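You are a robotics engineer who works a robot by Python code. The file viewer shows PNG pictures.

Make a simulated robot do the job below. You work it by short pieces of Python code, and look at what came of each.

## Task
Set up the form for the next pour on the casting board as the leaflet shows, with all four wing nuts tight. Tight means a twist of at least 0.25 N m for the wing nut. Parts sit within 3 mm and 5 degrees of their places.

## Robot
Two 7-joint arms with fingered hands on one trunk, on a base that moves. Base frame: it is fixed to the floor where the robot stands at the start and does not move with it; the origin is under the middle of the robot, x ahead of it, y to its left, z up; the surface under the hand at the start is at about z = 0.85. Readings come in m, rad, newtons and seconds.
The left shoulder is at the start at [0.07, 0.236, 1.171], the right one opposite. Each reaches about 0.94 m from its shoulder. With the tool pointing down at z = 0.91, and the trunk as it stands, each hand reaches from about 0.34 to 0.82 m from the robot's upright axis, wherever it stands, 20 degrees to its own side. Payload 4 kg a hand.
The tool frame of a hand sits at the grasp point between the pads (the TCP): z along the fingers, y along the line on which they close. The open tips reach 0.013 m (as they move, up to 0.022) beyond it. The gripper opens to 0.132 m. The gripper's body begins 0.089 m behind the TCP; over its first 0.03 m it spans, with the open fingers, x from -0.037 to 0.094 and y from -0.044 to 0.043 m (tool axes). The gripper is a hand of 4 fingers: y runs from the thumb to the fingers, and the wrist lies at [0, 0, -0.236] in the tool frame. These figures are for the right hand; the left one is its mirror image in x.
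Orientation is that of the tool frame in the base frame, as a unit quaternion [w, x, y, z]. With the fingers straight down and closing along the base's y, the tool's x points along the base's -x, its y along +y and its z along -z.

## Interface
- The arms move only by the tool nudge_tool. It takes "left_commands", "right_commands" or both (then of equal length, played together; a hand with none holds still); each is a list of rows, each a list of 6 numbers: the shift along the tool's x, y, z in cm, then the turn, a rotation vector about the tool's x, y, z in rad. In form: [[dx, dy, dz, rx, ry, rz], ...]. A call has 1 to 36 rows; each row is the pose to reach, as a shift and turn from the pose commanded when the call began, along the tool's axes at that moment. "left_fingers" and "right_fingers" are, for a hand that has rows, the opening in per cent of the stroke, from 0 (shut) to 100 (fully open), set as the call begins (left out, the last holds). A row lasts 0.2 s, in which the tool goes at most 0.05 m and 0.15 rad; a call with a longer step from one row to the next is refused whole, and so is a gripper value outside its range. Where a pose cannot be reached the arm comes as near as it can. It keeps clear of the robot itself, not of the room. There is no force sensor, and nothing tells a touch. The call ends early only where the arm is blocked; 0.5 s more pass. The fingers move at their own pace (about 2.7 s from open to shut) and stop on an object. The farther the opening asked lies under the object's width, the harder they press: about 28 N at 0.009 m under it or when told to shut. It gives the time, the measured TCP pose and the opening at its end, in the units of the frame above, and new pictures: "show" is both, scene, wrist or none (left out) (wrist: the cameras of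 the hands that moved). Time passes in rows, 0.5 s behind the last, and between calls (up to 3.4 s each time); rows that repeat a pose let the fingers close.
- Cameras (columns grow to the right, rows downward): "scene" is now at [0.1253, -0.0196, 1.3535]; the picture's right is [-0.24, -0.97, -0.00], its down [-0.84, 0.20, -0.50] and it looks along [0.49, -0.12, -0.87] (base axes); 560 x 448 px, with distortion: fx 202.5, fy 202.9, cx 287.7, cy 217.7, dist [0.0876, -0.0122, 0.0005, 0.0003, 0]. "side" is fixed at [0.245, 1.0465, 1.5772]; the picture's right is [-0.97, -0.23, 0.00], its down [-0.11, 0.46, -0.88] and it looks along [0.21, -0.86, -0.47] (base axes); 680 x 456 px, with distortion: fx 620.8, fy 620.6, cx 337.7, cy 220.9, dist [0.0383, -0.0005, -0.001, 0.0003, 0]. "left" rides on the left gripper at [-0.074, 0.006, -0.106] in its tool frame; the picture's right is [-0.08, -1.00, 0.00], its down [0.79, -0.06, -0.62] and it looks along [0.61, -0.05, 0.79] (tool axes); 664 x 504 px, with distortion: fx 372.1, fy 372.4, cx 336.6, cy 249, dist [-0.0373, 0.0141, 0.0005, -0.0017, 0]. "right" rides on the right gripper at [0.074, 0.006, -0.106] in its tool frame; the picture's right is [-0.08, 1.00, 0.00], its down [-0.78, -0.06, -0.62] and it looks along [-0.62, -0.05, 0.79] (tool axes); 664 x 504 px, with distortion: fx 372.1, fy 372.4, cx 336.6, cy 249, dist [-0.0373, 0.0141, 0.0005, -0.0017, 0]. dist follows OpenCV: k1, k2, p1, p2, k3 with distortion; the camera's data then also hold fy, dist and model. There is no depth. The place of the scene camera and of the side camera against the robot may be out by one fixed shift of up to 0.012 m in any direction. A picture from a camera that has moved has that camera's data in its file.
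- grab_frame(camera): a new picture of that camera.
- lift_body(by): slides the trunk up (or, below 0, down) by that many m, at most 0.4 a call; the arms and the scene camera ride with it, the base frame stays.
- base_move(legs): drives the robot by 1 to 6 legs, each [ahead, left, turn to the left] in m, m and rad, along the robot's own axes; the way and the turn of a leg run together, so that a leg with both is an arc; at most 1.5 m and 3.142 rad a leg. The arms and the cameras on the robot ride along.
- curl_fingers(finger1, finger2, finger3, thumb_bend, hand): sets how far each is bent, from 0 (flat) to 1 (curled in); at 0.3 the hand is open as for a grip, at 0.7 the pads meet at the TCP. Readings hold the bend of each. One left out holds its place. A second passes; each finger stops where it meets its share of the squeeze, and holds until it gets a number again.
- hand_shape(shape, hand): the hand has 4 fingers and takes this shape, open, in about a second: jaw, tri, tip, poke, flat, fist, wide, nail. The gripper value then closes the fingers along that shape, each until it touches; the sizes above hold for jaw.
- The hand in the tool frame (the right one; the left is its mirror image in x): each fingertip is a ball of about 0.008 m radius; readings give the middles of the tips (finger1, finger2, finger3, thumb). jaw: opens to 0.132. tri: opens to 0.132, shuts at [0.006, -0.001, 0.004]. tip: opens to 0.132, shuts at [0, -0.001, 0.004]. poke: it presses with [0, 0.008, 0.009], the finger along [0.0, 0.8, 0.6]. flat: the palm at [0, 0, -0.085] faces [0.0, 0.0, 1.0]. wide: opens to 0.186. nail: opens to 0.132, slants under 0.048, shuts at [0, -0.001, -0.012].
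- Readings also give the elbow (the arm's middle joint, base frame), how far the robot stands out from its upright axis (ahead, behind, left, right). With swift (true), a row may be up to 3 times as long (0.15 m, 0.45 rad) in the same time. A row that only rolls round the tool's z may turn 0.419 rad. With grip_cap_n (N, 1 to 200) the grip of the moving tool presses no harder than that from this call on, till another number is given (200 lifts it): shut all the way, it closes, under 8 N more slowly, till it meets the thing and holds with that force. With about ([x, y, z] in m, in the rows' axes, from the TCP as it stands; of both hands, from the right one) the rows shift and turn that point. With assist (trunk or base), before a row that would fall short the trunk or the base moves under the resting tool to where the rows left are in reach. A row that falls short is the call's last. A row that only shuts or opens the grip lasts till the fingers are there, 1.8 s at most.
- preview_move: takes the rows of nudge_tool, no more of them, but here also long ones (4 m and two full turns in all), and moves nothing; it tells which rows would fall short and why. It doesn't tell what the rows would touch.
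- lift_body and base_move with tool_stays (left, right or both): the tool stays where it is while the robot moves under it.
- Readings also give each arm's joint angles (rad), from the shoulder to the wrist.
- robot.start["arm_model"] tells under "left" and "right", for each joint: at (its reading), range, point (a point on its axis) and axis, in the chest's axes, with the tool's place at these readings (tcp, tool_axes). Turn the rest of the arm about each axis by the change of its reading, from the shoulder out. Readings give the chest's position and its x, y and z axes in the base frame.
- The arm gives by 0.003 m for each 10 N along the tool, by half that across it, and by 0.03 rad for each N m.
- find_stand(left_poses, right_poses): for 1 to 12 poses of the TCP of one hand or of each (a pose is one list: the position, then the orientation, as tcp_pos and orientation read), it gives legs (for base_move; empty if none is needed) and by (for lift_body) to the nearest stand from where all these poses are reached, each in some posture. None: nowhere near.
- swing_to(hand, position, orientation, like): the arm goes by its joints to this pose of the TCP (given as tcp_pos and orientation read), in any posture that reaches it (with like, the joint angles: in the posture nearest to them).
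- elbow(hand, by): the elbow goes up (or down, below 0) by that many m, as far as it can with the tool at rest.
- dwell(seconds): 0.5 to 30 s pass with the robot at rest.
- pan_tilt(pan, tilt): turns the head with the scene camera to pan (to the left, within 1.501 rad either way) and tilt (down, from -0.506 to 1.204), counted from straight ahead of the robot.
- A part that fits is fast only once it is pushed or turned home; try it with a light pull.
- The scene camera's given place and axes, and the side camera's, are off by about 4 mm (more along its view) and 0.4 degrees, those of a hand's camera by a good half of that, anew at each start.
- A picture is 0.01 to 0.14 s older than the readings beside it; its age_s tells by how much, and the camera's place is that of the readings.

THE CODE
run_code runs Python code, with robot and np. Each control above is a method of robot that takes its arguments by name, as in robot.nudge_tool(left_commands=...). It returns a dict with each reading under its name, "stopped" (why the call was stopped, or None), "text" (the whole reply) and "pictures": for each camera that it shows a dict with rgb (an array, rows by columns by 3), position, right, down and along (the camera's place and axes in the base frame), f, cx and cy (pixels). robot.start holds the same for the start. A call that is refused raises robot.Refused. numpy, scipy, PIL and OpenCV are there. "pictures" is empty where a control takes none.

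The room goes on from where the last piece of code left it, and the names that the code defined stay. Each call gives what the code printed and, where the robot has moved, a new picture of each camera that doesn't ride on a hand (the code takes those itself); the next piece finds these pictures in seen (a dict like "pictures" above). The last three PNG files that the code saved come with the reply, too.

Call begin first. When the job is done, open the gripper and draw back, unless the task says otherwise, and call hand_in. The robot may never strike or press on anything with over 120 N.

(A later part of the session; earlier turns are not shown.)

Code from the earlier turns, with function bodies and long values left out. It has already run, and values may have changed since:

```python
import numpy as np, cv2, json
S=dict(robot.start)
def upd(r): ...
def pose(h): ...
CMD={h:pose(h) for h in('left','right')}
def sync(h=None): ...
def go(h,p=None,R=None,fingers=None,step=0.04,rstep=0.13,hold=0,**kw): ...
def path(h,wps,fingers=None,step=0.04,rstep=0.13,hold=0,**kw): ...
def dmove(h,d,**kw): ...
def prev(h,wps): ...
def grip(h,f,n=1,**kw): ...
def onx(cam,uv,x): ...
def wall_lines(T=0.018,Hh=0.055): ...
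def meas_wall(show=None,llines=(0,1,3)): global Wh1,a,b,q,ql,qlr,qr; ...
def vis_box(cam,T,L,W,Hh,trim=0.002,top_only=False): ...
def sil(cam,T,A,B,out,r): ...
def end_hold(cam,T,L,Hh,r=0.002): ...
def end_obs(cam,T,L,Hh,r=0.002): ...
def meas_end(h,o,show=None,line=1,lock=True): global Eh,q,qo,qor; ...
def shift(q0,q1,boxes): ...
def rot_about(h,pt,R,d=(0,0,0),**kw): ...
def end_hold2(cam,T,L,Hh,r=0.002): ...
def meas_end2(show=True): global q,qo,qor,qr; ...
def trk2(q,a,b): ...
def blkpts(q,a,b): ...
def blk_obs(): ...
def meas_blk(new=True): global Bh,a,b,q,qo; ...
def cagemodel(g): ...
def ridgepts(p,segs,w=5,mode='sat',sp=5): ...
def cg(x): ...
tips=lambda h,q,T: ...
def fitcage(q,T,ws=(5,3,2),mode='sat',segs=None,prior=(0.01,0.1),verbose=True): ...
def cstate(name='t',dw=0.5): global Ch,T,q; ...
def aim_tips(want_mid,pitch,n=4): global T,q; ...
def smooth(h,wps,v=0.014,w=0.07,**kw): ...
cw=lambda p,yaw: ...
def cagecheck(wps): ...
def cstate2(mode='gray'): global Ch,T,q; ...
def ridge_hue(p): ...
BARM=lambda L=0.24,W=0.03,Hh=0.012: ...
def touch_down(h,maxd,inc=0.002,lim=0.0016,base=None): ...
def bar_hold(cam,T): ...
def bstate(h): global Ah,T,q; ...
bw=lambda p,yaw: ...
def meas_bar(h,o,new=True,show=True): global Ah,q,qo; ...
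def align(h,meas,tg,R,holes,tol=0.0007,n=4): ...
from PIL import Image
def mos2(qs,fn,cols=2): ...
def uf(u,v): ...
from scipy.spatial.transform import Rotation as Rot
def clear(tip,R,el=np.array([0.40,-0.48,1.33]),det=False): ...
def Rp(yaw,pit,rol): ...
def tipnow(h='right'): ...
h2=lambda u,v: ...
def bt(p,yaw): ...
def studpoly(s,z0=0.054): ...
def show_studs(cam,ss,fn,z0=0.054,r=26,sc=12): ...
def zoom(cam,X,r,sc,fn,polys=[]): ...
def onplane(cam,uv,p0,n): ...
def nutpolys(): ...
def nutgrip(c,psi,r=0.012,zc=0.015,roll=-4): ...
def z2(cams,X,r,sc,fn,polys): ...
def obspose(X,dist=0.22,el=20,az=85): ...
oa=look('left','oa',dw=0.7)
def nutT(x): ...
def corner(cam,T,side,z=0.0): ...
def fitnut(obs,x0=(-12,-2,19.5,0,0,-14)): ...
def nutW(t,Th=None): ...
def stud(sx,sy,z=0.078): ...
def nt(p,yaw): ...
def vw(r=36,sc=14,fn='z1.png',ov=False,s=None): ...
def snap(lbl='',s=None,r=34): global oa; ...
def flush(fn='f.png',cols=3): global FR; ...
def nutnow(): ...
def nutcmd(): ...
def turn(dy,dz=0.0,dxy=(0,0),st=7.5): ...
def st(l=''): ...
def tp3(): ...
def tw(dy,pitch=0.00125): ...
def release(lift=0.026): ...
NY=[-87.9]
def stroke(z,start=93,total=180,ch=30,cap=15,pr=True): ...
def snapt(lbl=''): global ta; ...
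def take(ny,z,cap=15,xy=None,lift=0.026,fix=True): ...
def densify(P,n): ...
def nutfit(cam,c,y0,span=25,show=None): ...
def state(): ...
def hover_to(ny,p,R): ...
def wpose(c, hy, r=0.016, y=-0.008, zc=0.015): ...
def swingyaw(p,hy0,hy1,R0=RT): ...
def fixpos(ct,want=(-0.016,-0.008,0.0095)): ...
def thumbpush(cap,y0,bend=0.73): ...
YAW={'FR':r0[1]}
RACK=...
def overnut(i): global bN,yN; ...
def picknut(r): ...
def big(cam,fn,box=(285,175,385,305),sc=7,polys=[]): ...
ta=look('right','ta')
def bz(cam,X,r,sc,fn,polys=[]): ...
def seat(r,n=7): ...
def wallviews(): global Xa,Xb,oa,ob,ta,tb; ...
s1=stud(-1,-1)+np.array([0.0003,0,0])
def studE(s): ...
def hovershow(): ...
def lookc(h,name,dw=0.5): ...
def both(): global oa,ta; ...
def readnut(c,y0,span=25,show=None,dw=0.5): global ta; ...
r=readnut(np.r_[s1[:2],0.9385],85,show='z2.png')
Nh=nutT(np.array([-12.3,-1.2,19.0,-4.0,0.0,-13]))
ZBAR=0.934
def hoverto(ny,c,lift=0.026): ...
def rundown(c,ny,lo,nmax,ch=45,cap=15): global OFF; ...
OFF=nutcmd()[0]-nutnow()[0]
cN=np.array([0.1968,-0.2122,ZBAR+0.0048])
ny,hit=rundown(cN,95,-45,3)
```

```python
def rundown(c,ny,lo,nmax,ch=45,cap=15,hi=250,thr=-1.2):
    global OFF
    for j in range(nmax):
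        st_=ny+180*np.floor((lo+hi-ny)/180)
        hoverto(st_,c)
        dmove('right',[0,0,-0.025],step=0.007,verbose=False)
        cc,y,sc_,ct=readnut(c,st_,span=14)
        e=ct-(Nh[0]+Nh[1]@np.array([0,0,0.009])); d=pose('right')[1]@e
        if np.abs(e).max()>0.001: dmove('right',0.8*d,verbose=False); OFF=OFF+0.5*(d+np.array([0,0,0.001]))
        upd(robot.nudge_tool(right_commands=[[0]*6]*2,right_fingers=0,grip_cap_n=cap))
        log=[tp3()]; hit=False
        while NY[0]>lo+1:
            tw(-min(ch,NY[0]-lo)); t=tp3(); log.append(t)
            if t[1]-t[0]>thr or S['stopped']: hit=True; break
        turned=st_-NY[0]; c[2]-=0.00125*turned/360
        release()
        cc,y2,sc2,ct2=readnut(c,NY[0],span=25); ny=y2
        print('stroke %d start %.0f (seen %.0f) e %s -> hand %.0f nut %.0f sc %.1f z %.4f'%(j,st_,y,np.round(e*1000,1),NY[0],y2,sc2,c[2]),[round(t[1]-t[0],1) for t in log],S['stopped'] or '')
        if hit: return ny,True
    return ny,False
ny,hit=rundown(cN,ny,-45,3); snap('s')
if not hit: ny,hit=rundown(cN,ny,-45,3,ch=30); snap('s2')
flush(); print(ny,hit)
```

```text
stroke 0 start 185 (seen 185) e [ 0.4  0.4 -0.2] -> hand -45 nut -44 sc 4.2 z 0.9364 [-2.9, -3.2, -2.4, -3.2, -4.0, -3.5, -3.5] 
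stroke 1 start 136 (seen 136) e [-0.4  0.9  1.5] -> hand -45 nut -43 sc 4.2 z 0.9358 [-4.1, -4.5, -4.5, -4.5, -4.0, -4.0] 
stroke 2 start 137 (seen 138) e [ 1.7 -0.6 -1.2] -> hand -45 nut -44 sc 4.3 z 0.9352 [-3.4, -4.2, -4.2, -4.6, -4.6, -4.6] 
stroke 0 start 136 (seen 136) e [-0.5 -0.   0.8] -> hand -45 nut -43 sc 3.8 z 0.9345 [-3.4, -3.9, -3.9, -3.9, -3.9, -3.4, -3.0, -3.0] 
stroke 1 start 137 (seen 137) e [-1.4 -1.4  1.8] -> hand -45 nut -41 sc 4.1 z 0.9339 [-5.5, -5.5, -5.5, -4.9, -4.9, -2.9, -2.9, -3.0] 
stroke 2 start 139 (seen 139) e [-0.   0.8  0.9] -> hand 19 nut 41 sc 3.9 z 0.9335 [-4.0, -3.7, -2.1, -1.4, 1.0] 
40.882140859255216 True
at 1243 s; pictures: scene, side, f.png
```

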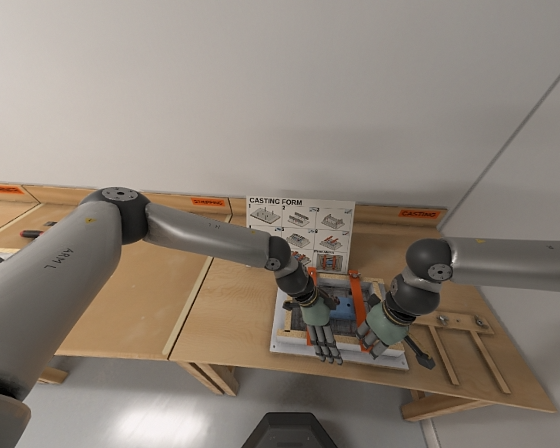

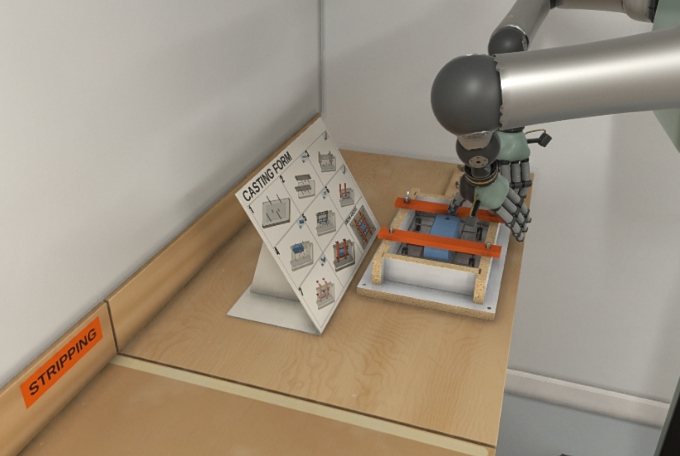

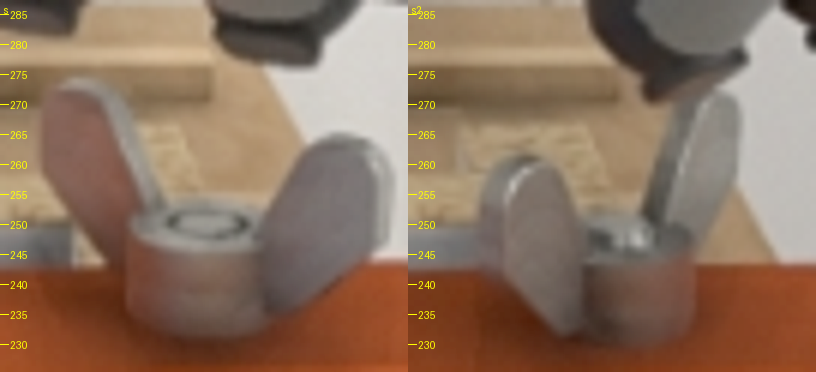

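```python
def thumbpush(cap,y0,bend=0.73,show='z2.png'):
    upd(robot.nudge_tool(right_commands=[[0]*6],grip_cap_n=cap))
    upd(robot.curl_fingers(thumb_bend=bend,hand='right')); upd(robot.dwell(seconds=1.5))
    r=readnut(cN,y0,show=show)
    print('cap',cap,'nut yaw %.1f'%r[1],'axis',np.round(r[3]*1000,1),'thumb',np.round(np.array(S['right_fingertips'][3])*1000,1),S['right_bend'][3],'sc %.1f'%r[2])
    return r
def wrench(c,ny,hy0,caps=(20,28),lead=12):
    """hand hovering at hand-yaw hy0; ny nut yaw (any half turn near hy0)"""
    global cN
    cN=np.array(c)
    upd(robot.nudge_tool(right_commands=[[0]*6]*2,right_fingers=45))
    pw,Rw=wpose(cN,ny-lead,r=0.0165,y=-0.018)
    off=CMD['right'][0]-pose('right')[0]
    swingyaw(pw+np.array([0,0,0.028])+off,hy0,ny-lead)
    r=readnut(cN,ny,span=20)
    W=np.array([-0.0165,-0.018,0.009])
    fixpos(r[3],W)
    for k in range(3):
        r=readnut(cN,ny,span=20); e=r[3]-W
        if np.abs(e).max()<0.0016: break
        dmove('right',0.7*pose('right')[1]@e,verbose=False)
    print('free: nut yaw %.1f'%r[1],'axis',np.round(r[3]*1000,1),'thumb',np.round(np.array(S['right_fingertips'][3])*1000,1))
    y=r[1]
    for cap in caps: y=thumbpush(cap,y-5)[1]
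    upd(robot.curl_fingers(thumb_bend=0.5,hand='right'))
    r=readnut(cN,y); print('after: nut yaw %.1f'%r[1],'axis',np.round(r[3]*1000,1))
    dmove('right',[0,0,0.028],step=0.007,verbose=False)
    return r[1],ny-lead
cN[2]=ZBAR
ny,hy=wrench(cN,ny,NY[0]+13)
```

```text
free: nut yaw 39.9 axis [-15.9 -17.8   8.9] thumb [ -0.1 -39.    4.1]
cap 20 nut yaw 39.5 axis [-15.6 -12.2   9.5] thumb [  0.  -24.6   4.6] 0.63 sc 3.9
cap 28 nut yaw 39.1 axis [-15.8  -9.4   9.7] thumb [ -0.2 -22.    6.1] 0.65 sc 3.9
after: nut yaw 39.8 axis [-15.8 -17.5   9.2]
at 1257 s; pictures: scene, side, z2.png
```

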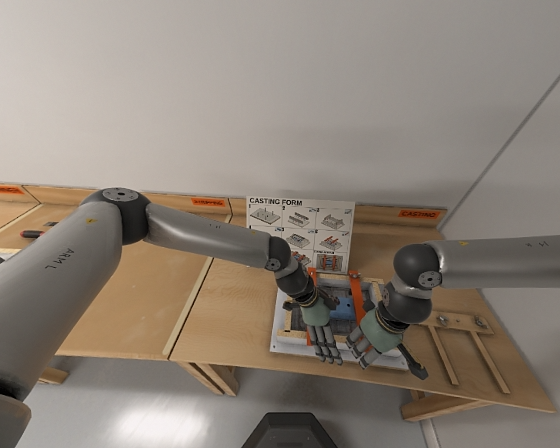

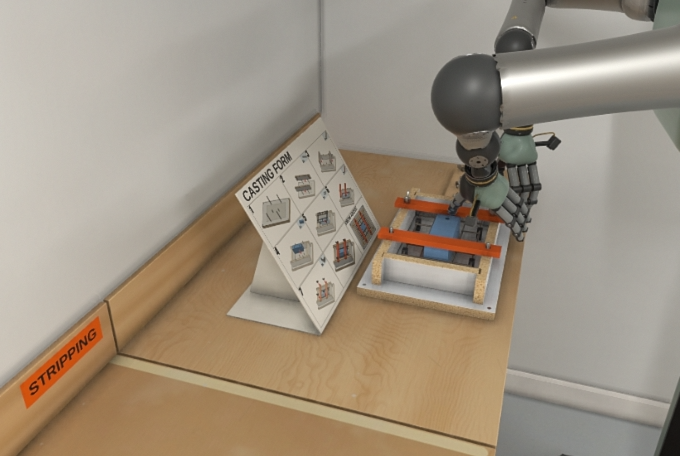

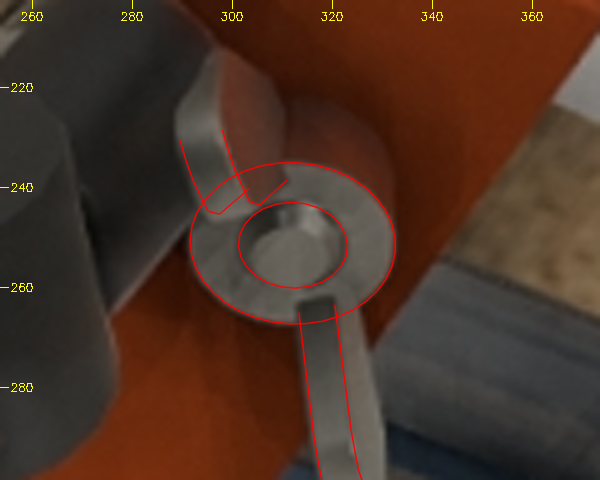

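```python
YAW['NR']=ny
dmove('right',[0,-0.01,0.04],step=0.01,verbose=False)
sync()
s1=stud(1,1)+np.array([0.0003,0,0])
pO,RO=obspose(s1,0.225,20,az=90); print(pO)
pl=pose('left')[0]
print(prev('left',[(pl+np.array([0,0.03,0.06]),pose('left')[1]),(pO+np.array([0,0,0.06]),RO),(pO,RO)])['text'][:300])
path('left',[(pl+np.array([0,0.03,0.06]),pose('left')[1]),(pO+np.array([0,0.02,0.06]),RO)])
upd(robot.hand_shape(shape='tip',hand='right'))
upd(robot.nudge_tool(right_commands=[[0]*6]*2,right_fingers=14,grip_cap_n=15))
bN,yN=RACK[3]
pg,Rg=nutgrip(bN,yN,r=0.0135,zc=0.0145,roll=-5)
path('right',[(np.array([0.27,-0.42,1.0]),Rg),(pg+np.array([0,0,0.07]),Rg)])
go('right',pg+np.array([0,0,0.024]),Rg,step=0.012)
r=readnut(bN,yN,span=14,show='z1.png'); print(r,S['right_elbow'])
Image.fromarray(ta['rgb']).save('t.png')
```

```text
[0.403  0.0141 0.972 ]
every row is in reach
left fingertips at the last pose, as now bent (base frame): [[0.327, 0.038, 0.955], [0.326, 0.019, 0.967], [0.324, 0.0, 0.979], [0.475, 0.008, 0.968]]
every row is in reach
left fingertips at the last pose, as now bent (base frame): [[0.327, 0.038, 0.955], [0.326, 0.019, 0.967], [0.324, 0.0, 0.979], [0.475, 0.008, 0.968]]
left at [0.4001, 0.0352, 1.0303] err [-2.9  1.1 -1.7] [0.04 0.21 0.22] w 0.1321 t 1260.5
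right at [0.2717, -0.6187, 0.9526] err [ 0.5 -0.8  0.9] [ 0.16  0.08 -0.43] w 0.0187 t 1267.6
right at [0.2711, -0.6172, 0.907] err [-0.1  0.7  1.3] [ 0.07 -0.07 -0.32] w 0.0187 t 1269.4
(array([ 0.2832, -0.6112,  0.8625]), np.float64(17.465538013920035), np.float64(4.080907469570544), array([-0.0133, -0.0031,  0.0353])) [0.0433, -0.5632, 1.3679]
at 1270 s; pictures: scene, side, z1.png, t.png
```

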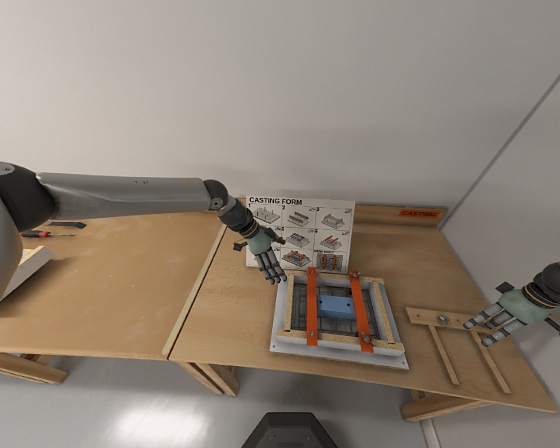

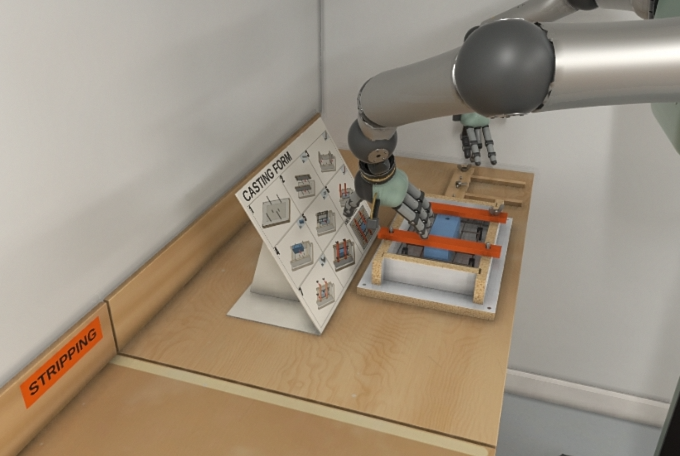

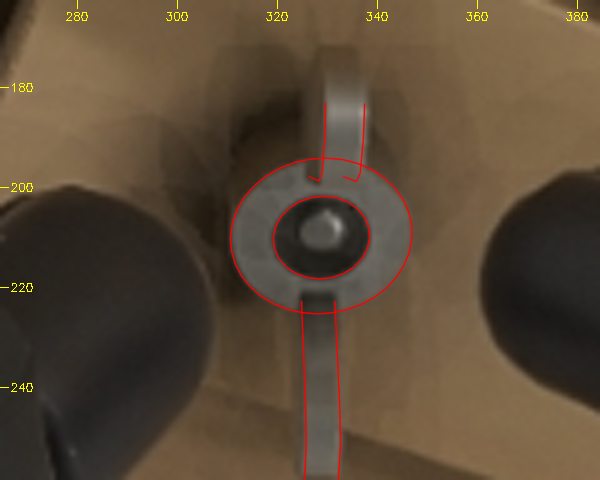

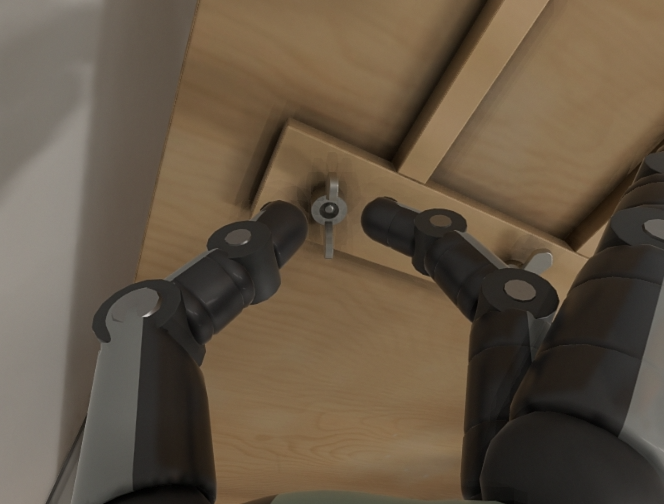

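```python
bN=r[0].copy(); yN=r[1]
pg,Rg=nutgrip(bN,yN,r=0.0135,zc=0.0145,roll=-5)
go('right',pg+np.array([0,0,0.02]),Rg,verbose=False)
r=readnut(bN,yN,span=12)
WANT=np.array([-0.0137,-0.0008,0.009])
ok=seat(r); print(ok)
snapt('pre')
if ok:
    grip('right',0,n=2,grip_cap_n=15); snapt('grip')
    dmove('right',[0,0,0.004],step=0.002,verbose=False); snapt('4mm'); print(S['right_fingertips'])
flush('g.png')
```

```text
in tool [-13.3  -1.7  11.5] 17.4 [ 0.2702 -0.6152  0.8828]
  in tool [-13.4  -0.6   9.9] 17.4 [ 0.2698 -0.6145  0.8814]
True
grip None 0.0 [0.15, 0.7, 0.17, 0.7] [[23.3, 88.9, -1.8], [0.7, 8.1, 5.0], [-22.4, 84.8, 1.7], [-0.4, -7.5, 2.8]] (array([-0.1,  2.4,  1.4]), array([-0.15,  0.14,  0.05]))
[[0.0231, 0.0765, 0.0042], [0.0007, 0.0081, 0.005], [-0.0229, 0.0891, -0.0011], [-0.0004, -0.0075, 0.0028]]
at 1278 s; pictures: scene, side, g.png
```

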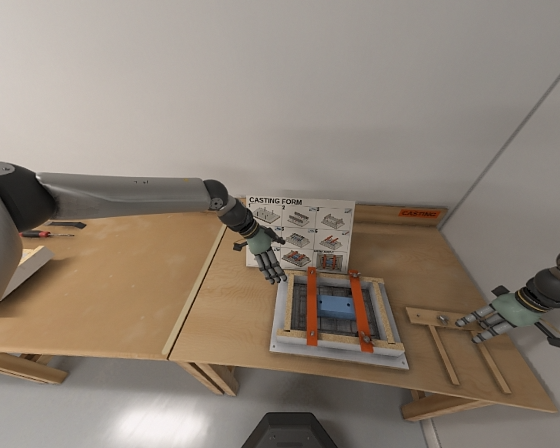

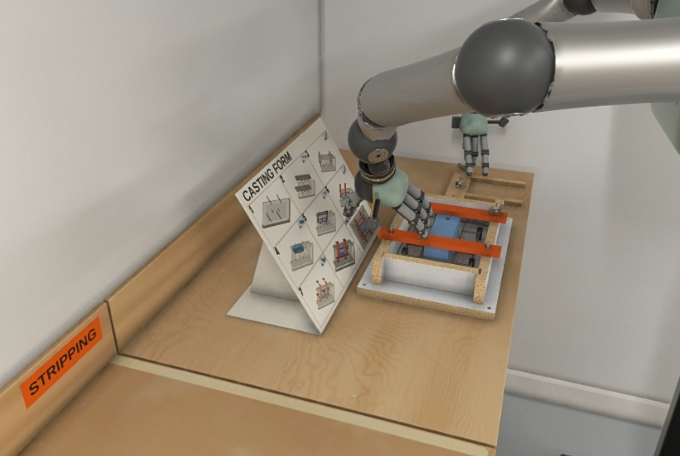

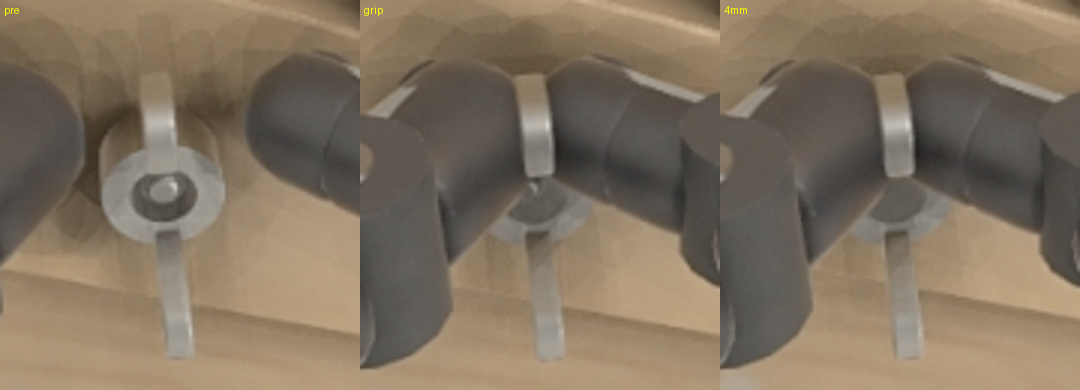

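```python
dmove('right',[0,0,0.012],step=0.004,verbose=False)
dmove('right',[0,0,0.04],step=0.008,verbose=False)
Nh=nutT(np.array([-13.3,0.2,18.9,-5.5,0.0,0]))
go('left',pO,RO)
smooth('right',[nt((0.31,-0.47,0.98),60),nt((0.34,-0.33,1.0),120),nt((0.38,-0.2,1.0),175),nt(s1+np.array([0,-0.03,0.04]),175),nt(s1+np.array([0,0,0.013]),175)],v=0.02,w=0.11)
both(); e=nutW(ta)[0]-(s1+np.array([0,0,0.012])); print(e)
dmove('right',-e,verbose=False)
both(); OREF=oa; hovershow()
```

```text
left at [0.3973, 0.0145, 0.9719] err [-5.7  0.4 -0.1] [-0.02  0.15  0.33] w 0.1321 t 1281.5
right at [0.4229, -0.077, 0.9783] err [1.7 2.6 0.5] [-0.12  0.09 -0.4 ] w 0.0 t 1289.1
[0.002  0.0028 0.0017]
[ 0.4 -1.3 10.5] [1.637, 0.161, -2.073, 1.339, -1.196, 0.143, -1.854]
at 1293 s; pictures: scene, side, z1.png, z2.png
```

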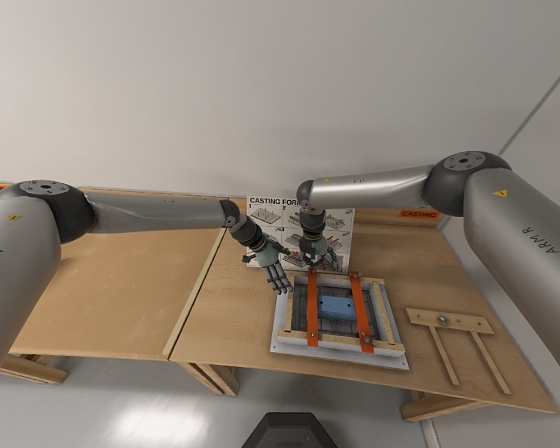

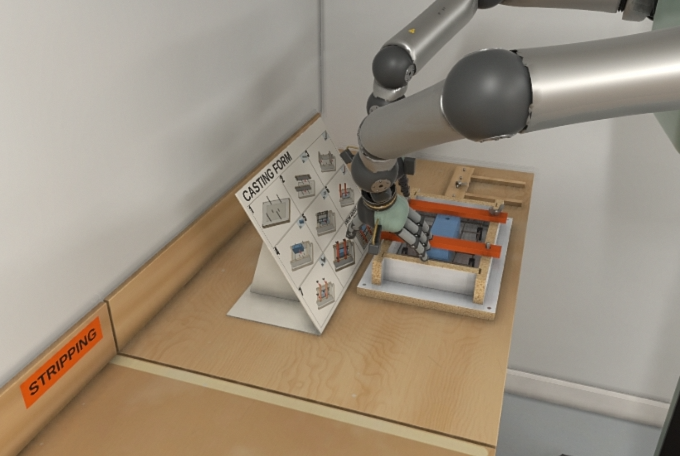

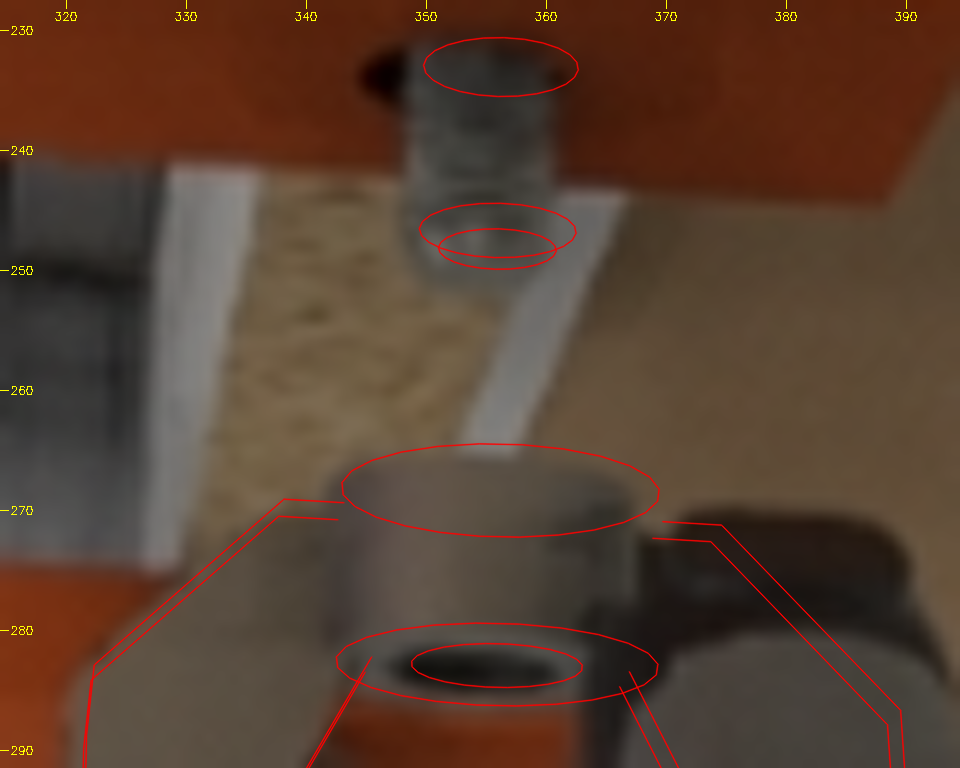

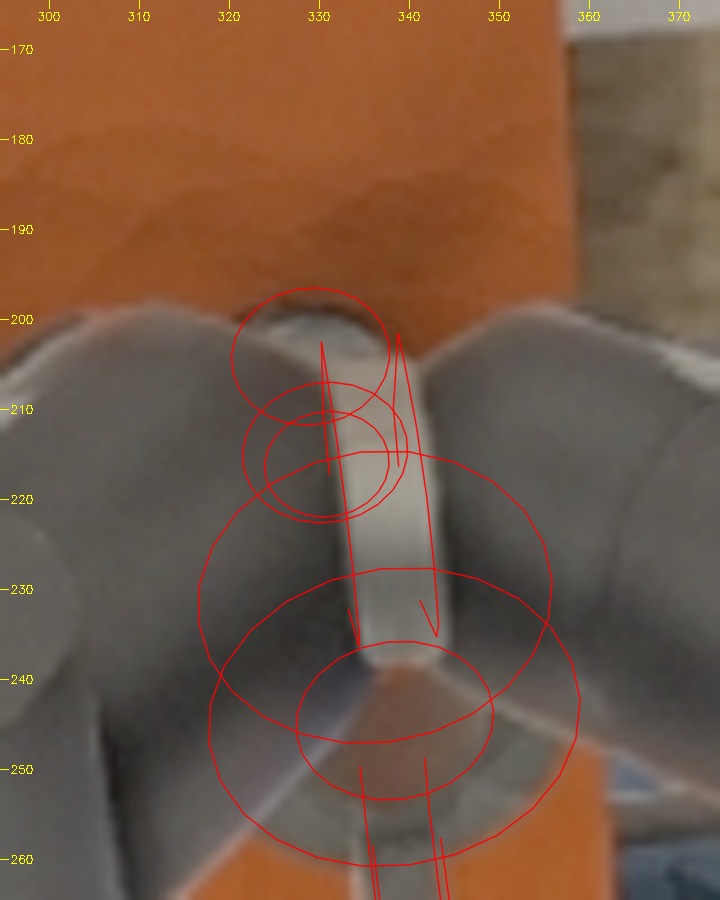

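```python
dmove('right',[-0.0006,0.0011,-0.008],step=0.003,verbose=False)
both(); hovershow()
```

```text
[-1.3 -1.   2.4] [1.625, 0.157, -2.079, 1.335, -1.187, 0.134, -1.852]
at 1295 s; pictures: scene, side, z1.png, z2.png
```

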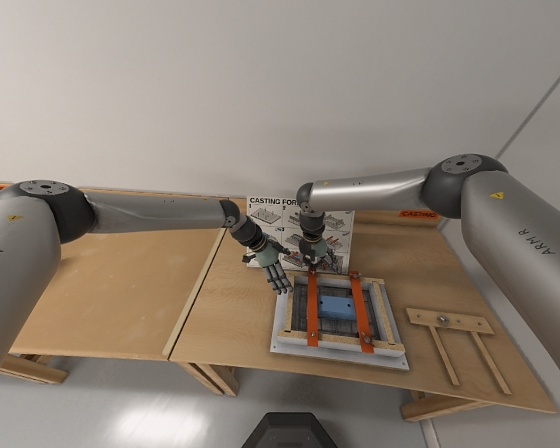

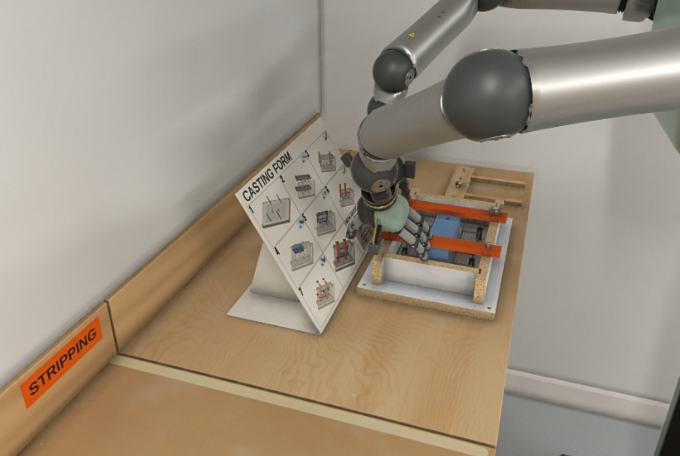

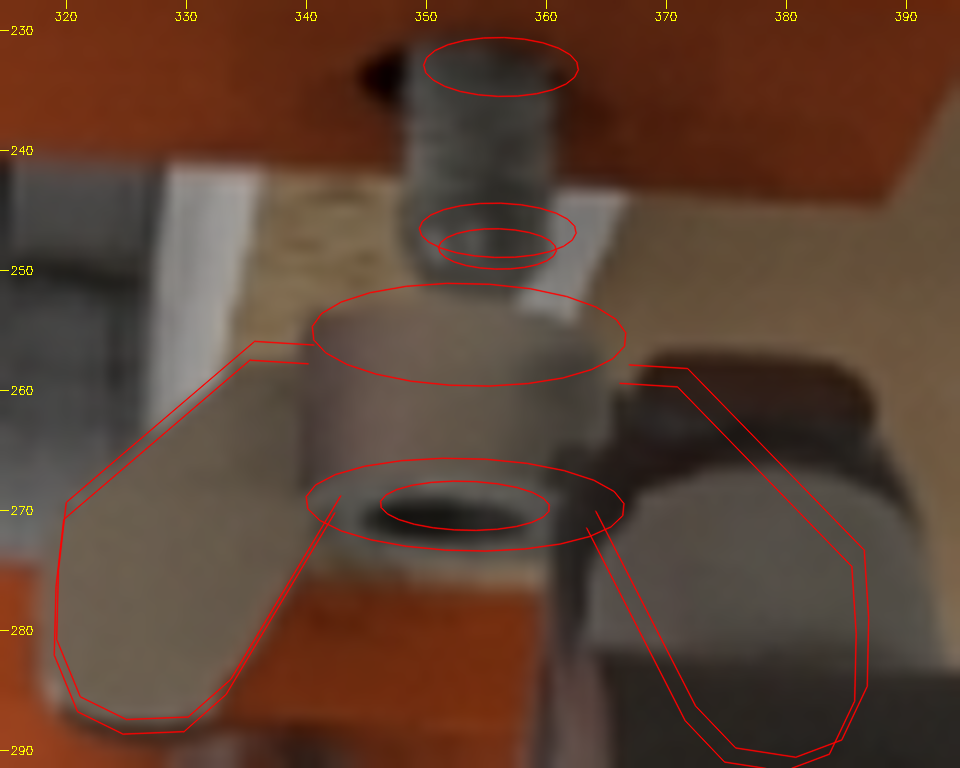

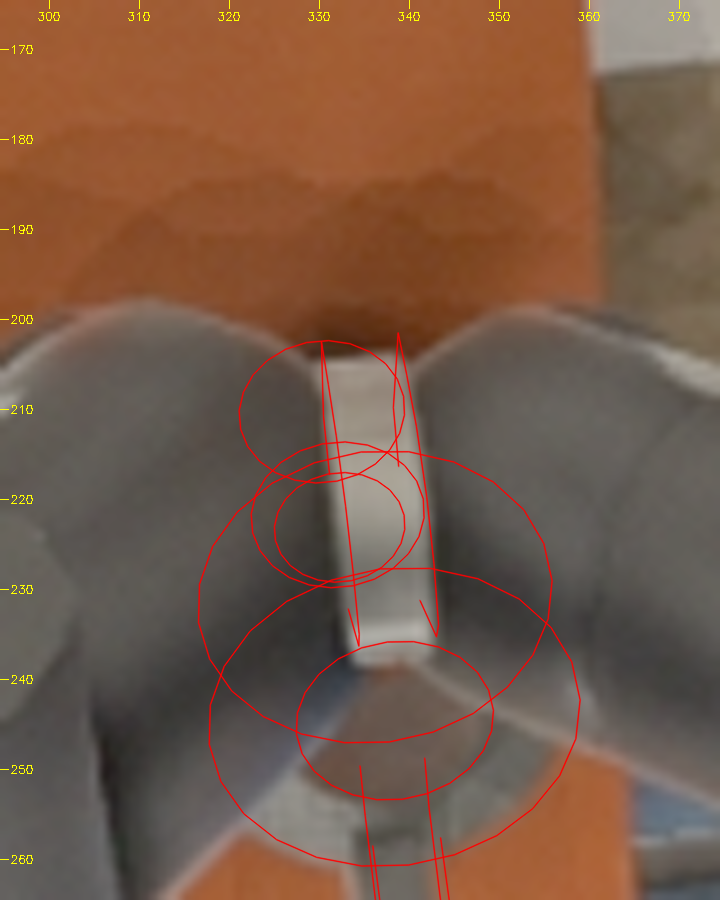

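```python
dmove('right',[0.0009,0.0004,-0.002],verbose=False); snap('c'); st('c')
for i in range(2):
    dmove('right',[0,0,-0.0013],verbose=False); snap(str(i)); st(i)
flush()
```

```text
c [-0.2 -1.1  1.3] [-1.7 -1.3  1.3] [[0.7, 8.1, 5.0], [-22.9, 89.1, -1.1], [-0.1, -8.1, 3.6]] -1.857 None
0 [-0.7 -1.2 -0.4] [-1.7 -1.3  0. ] [[0.7, 8.1, 5.0], [-22.9, 89.1, -1.1], [-0.1, -8.1, 3.6]] -1.855 None
1 [ 0.6 -1.9 -1.9] [-1.7 -1.3 -1.3] [[0.7, 8.1, 5.0], [-22.9, 89.1, -1.1], [-0.1, -8.1, 3.6]] -1.857 None
at 1298 s; pictures: scene, side, f.png
```

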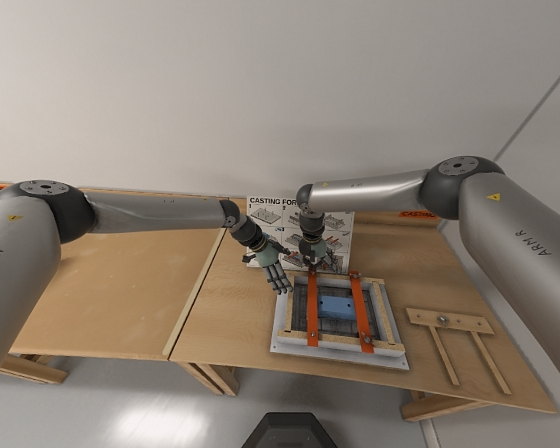

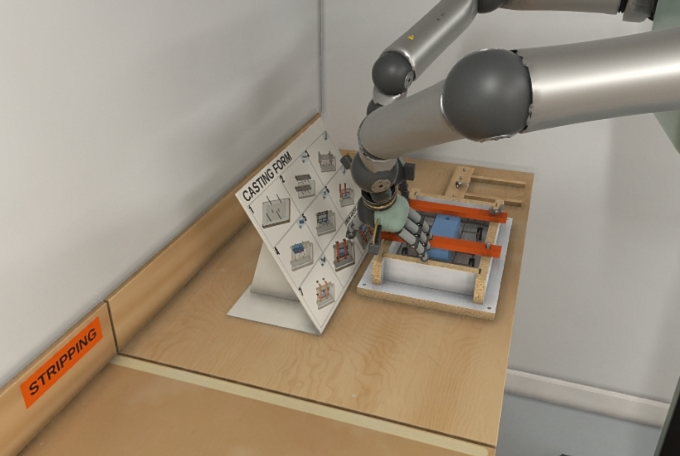

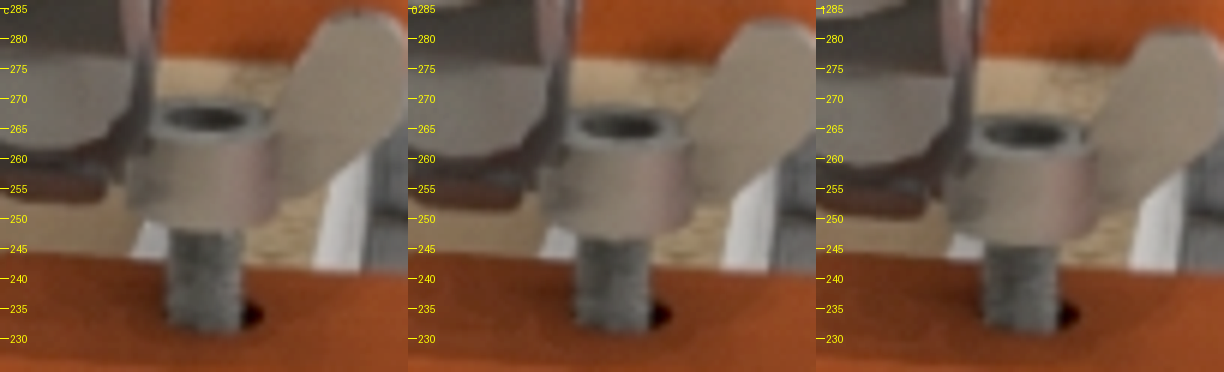

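```python
for i in range(3):
    dmove('right',[0,0.0005 if i==0 else 0,-0.0012],verbose=False); snap(str(i)); st(i)
flush()
```

```text
0 [-0.6 -1.3 -2. ] [-1.7 -0.8 -2.5] [[0.7, 8.1, 5.0], [-22.9, 89.1, -1.1], [-0.1, -8.1, 3.6]] -1.857 None
1 [ 0.9  0.4 -4.6] [-1.7 -0.8 -3.7] [[0.7, 8.1, 5.0], [-22.9, 89.1, -1.1], [-0.1, -8.1, 3.6]] -1.862 None
2 [ 0.1 -0.6 -5.7] [-1.7 -0.8 -4.9] [[0.7, 8.1, 5.0], [-22.9, 89.1, -1.1], [-0.1, -8.1, 3.6]] -1.864 None
at 1301 s; pictures: scene, side, f.png
```

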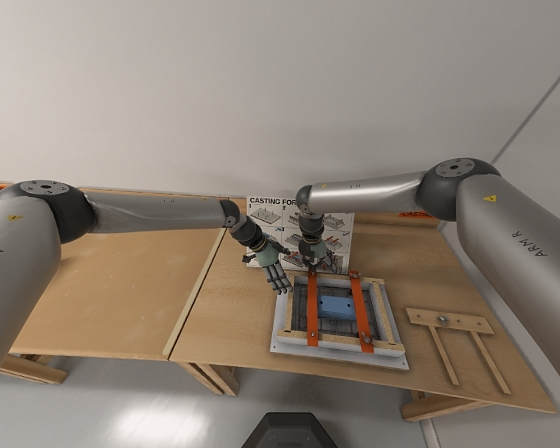

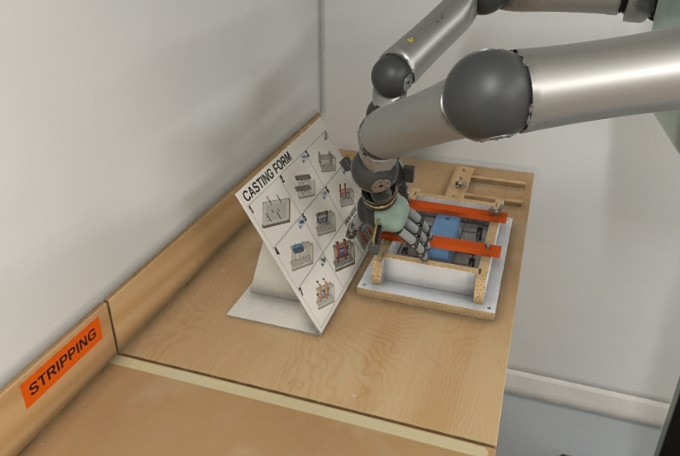

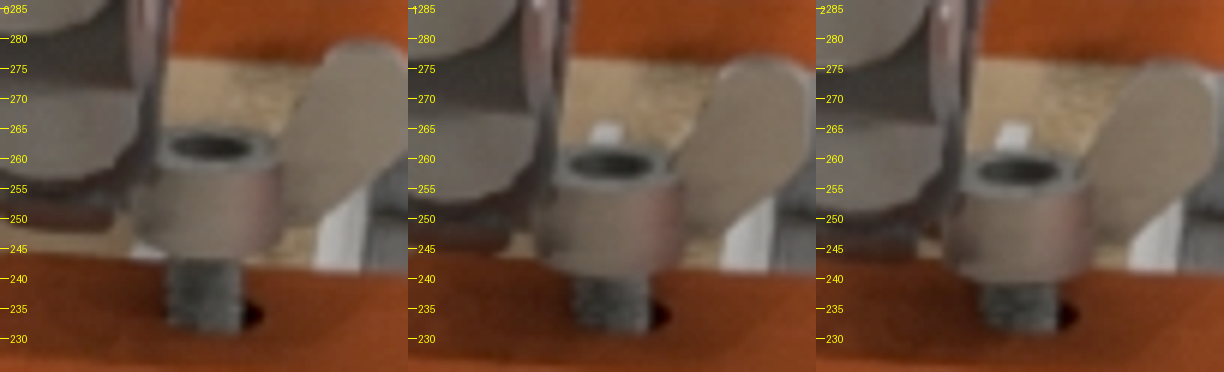

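```python
turn(-45,-0.001); snap('t0'); st(0)
turn(-45,-0.0008); snap('t1'); st(1)
release(); snap('up'); flush()
r=readnut(np.r_[s1[:2],0.9388],88,show='z2.png'); print(r)
```

```text
0 [ 0.2  0.7 -6.6] [-1.7 -0.8 -5.9] [[0.7, 8.1, 5.0], [-22.9, 89.1, -1.1], [-0.1, -8.1, 3.6]] -1.183 None
1 [ 0.5 -1.  -5.5] [-1.7 -0.8 -6.7] [[-0.2, 8.3, 5.4], [-22.9, 89.1, -1.1], [-0.1, -8.1, 3.6]] -0.414 None
(array([ 0.4076, -0.0798,  0.9388]), np.float64(91.77308980046139), np.float64(4.063680845803142), array([-0.0146,  0.0002,  0.0356]))
at 1309 s; pictures: scene, side, f.png, z2.png
```

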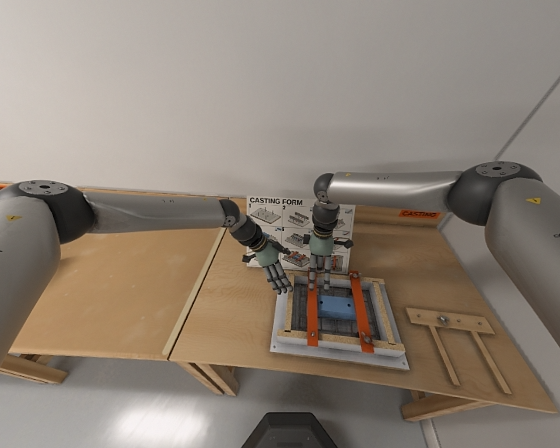

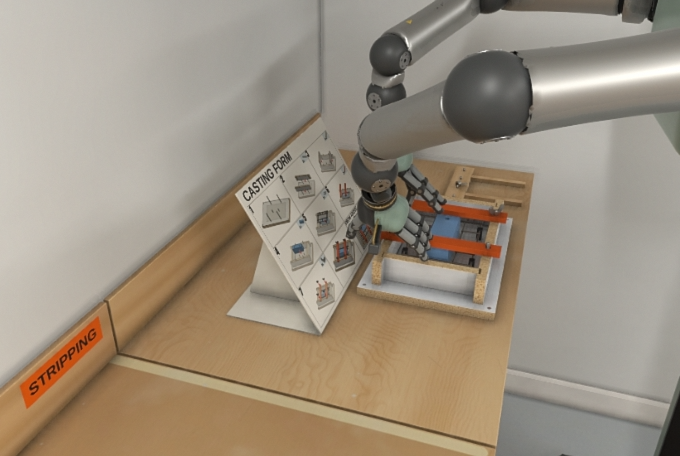

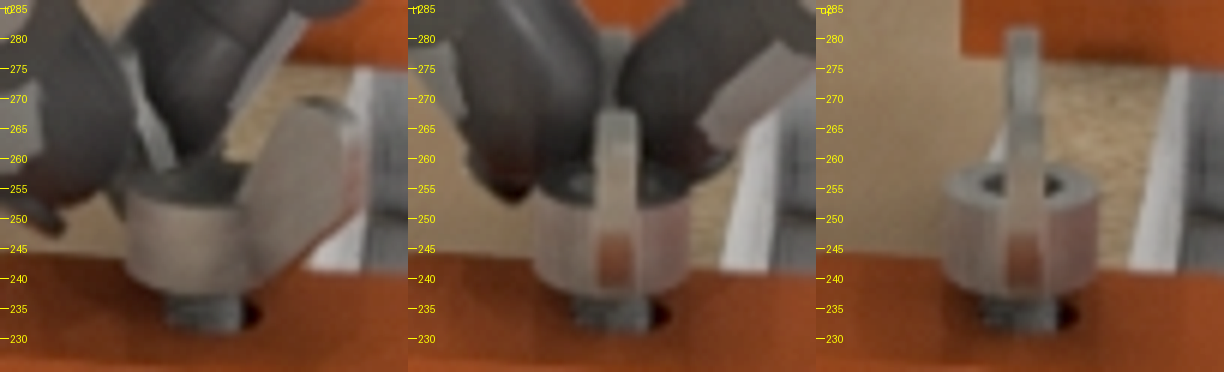

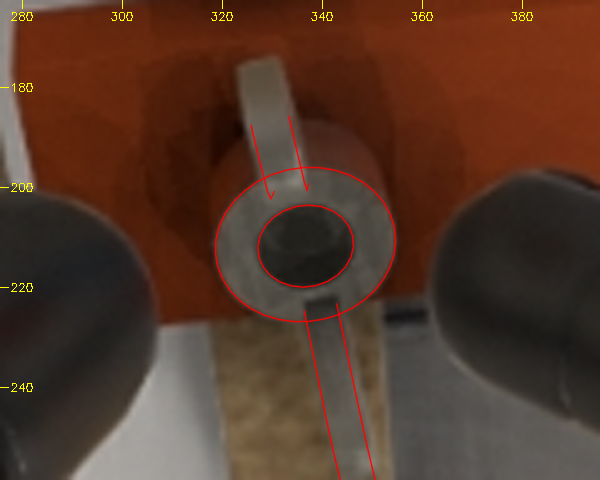

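```python
upd(robot.hand_shape(shape='jaw',hand='right'))
upd(robot.nudge_tool(right_commands=[[0]*6]*2,right_fingers=14,grip_cap_n=15))
Nh=nutT(np.array([-12.3,-0.8,19.0,-4.0,0.0,-13]))
OFF=nutcmd()[0]-nutnow()[0]; print(OFF)
NY[0]=Rot.from_matrix(nutcmd()[1]).as_euler('xyz',degrees=True)[2]; print(NY)
cN=np.array([0.4076,-0.0802,ZBAR+0.0052])
ny,hit=rundown(cN,r[1],-45,4,ch=60,hi=230); snap('s')
flush(); print(ny,hit,S['chest position'])
```

```text
[-0.0022  0.0005  0.0009]
[np.float64(72.00430352748292)]
stroke 0 start 92 (seen 93) e [0.4 0.9 1.9] -> hand -45 nut -43 sc 4.7 z 0.9387 [-5.0, -3.0, -3.0, -3.0] 
stroke 1 start 137 (seen 137) e [-0.2  1.5 -0.3] -> hand -45 nut -47 sc 4.4 z 0.9381 [-5.1, -6.0, -6.0, -6.7, -7.6] 
stroke 2 start 133 (seen 133) e [-0.1  0.3  1.2] -> hand -45 nut -42 sc 4.7 z 0.9375 [-3.0, -3.8, -4.0, -4.0] 
stroke 3 start 138 (seen 137) e [ 1.2 -1.   1.8] -> hand -45 nut -45 sc 4.6 z 0.9368 [-4.1, -4.9, -5.3, -5.3, -5.3] 
-45.37639480415801 False [-0.1432, -0.0, 1.4196]
at 1385 s; pictures: scene, side, f.png
```

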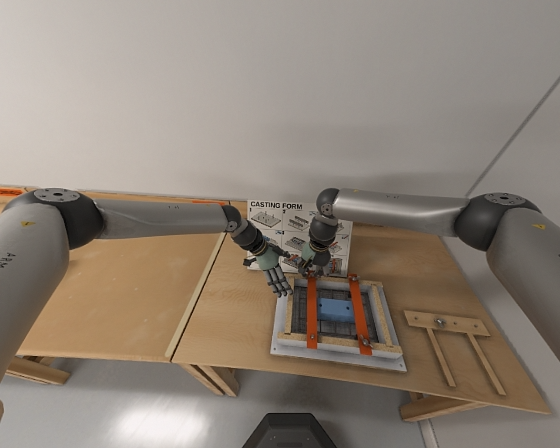

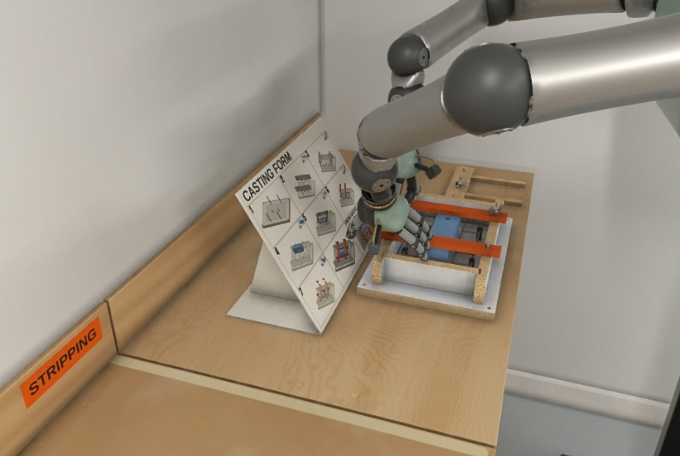

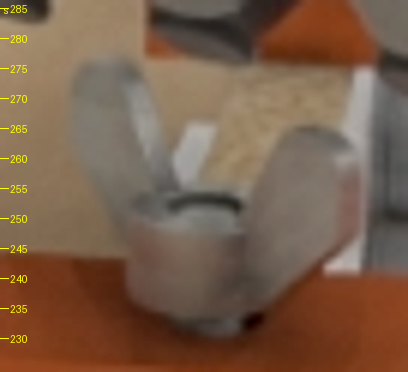

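```python
ny,hit=rundown(cN,ny,-45,2,ch=45,hi=230); snap('s')
if not hit: ny,hit=rundown(cN,ny,-45,4,ch=30,hi=230); snap('s2')
flush(); print(ny,hit,NY)
```

```text
stroke 0 start 135 (seen 135) e [0.2 0.9 0. ] -> hand -45 nut -49 sc 4.5 z 0.9362 [-4.8, -6.3, -6.9, -5.9, -7.8] 
stroke 1 start 131 (seen 131) e [-0.1 -0.5  0.4] -> hand -45 nut -42 sc 4.6 z 0.9356 [-4.2, -4.2, -4.3, -4.3, -4.3] 
stroke 0 start 138 (seen 138) e [ 0.7  0.2 -0.3] -> hand -45 nut -45 sc 4.2 z 0.9350 [-4.7, -4.7, -4.7, -4.7, -4.7, -3.8, -5.1, -5.1] 
stroke 1 start 135 (seen 135) e [0.4 0.2 1.3] -> hand -45 nut -43 sc 4.1 z 0.9343 [-4.9, -5.5, -5.5, -6.0, -6.0, -5.3, -4.9] 
stroke 2 start 137 (seen 137) e [-0.2  0.6  1. ] -> hand 77 nut 92 sc 3.6 z 0.9341 [-4.8, -1.4, 0.4] 
91.81260325366529 True [np.float64(76.94821801205899)]
at 1479 s; pictures: scene, side, f.png
```

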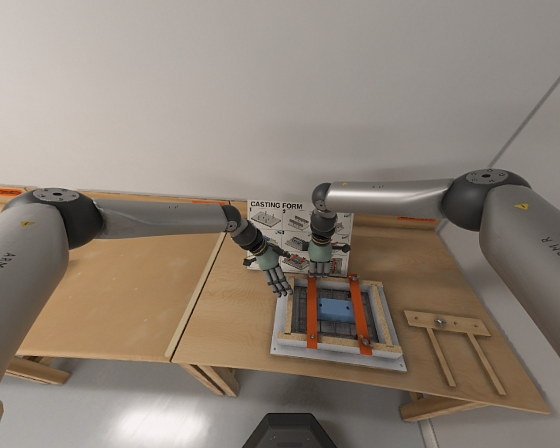

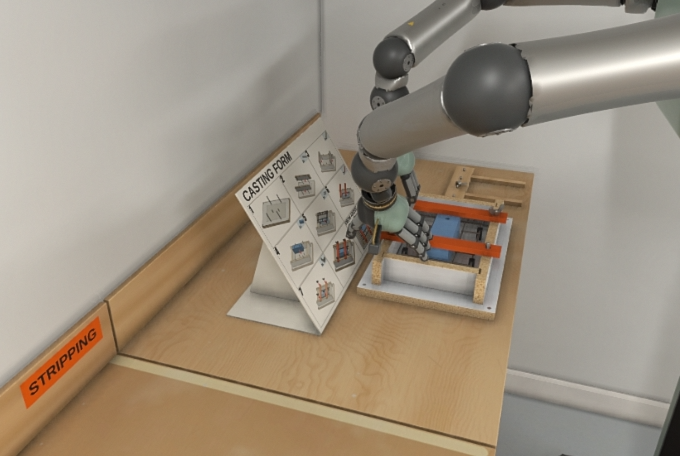

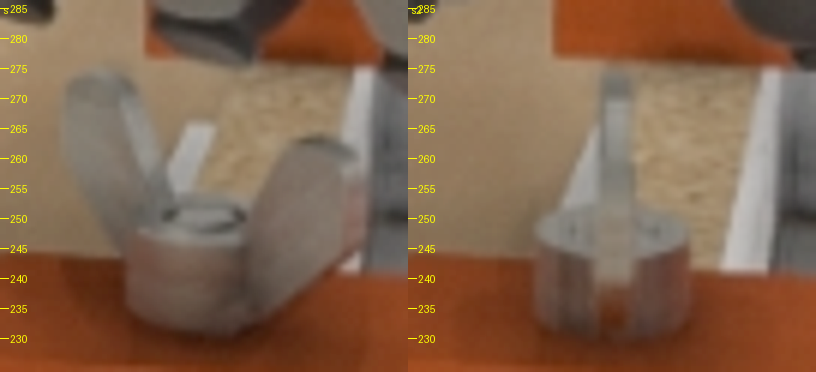

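```python
cN[2]=ZBAR
ny,hy=wrench(cN,ny,NY[0]+13)
```

```text
free: nut yaw 90.1 axis [-16.3 -18.3   8.8] thumb [  0.2 -38.9   3.9]
cap 20 nut yaw 90.5 axis [-17.2 -12.9  11.2] thumb [ -0.3 -25.3   6.4] 0.63 sc 3.8
cap 28 nut yaw 80.0 axis [-17.8 -10.   10. ] thumb [  0.  -18.4   5.5] 0.66 sc 3.9
after: nut yaw 80.5 axis [-17.  -18.5   8.4]
at 1494 s; pictures: scene, side, z2.png
```

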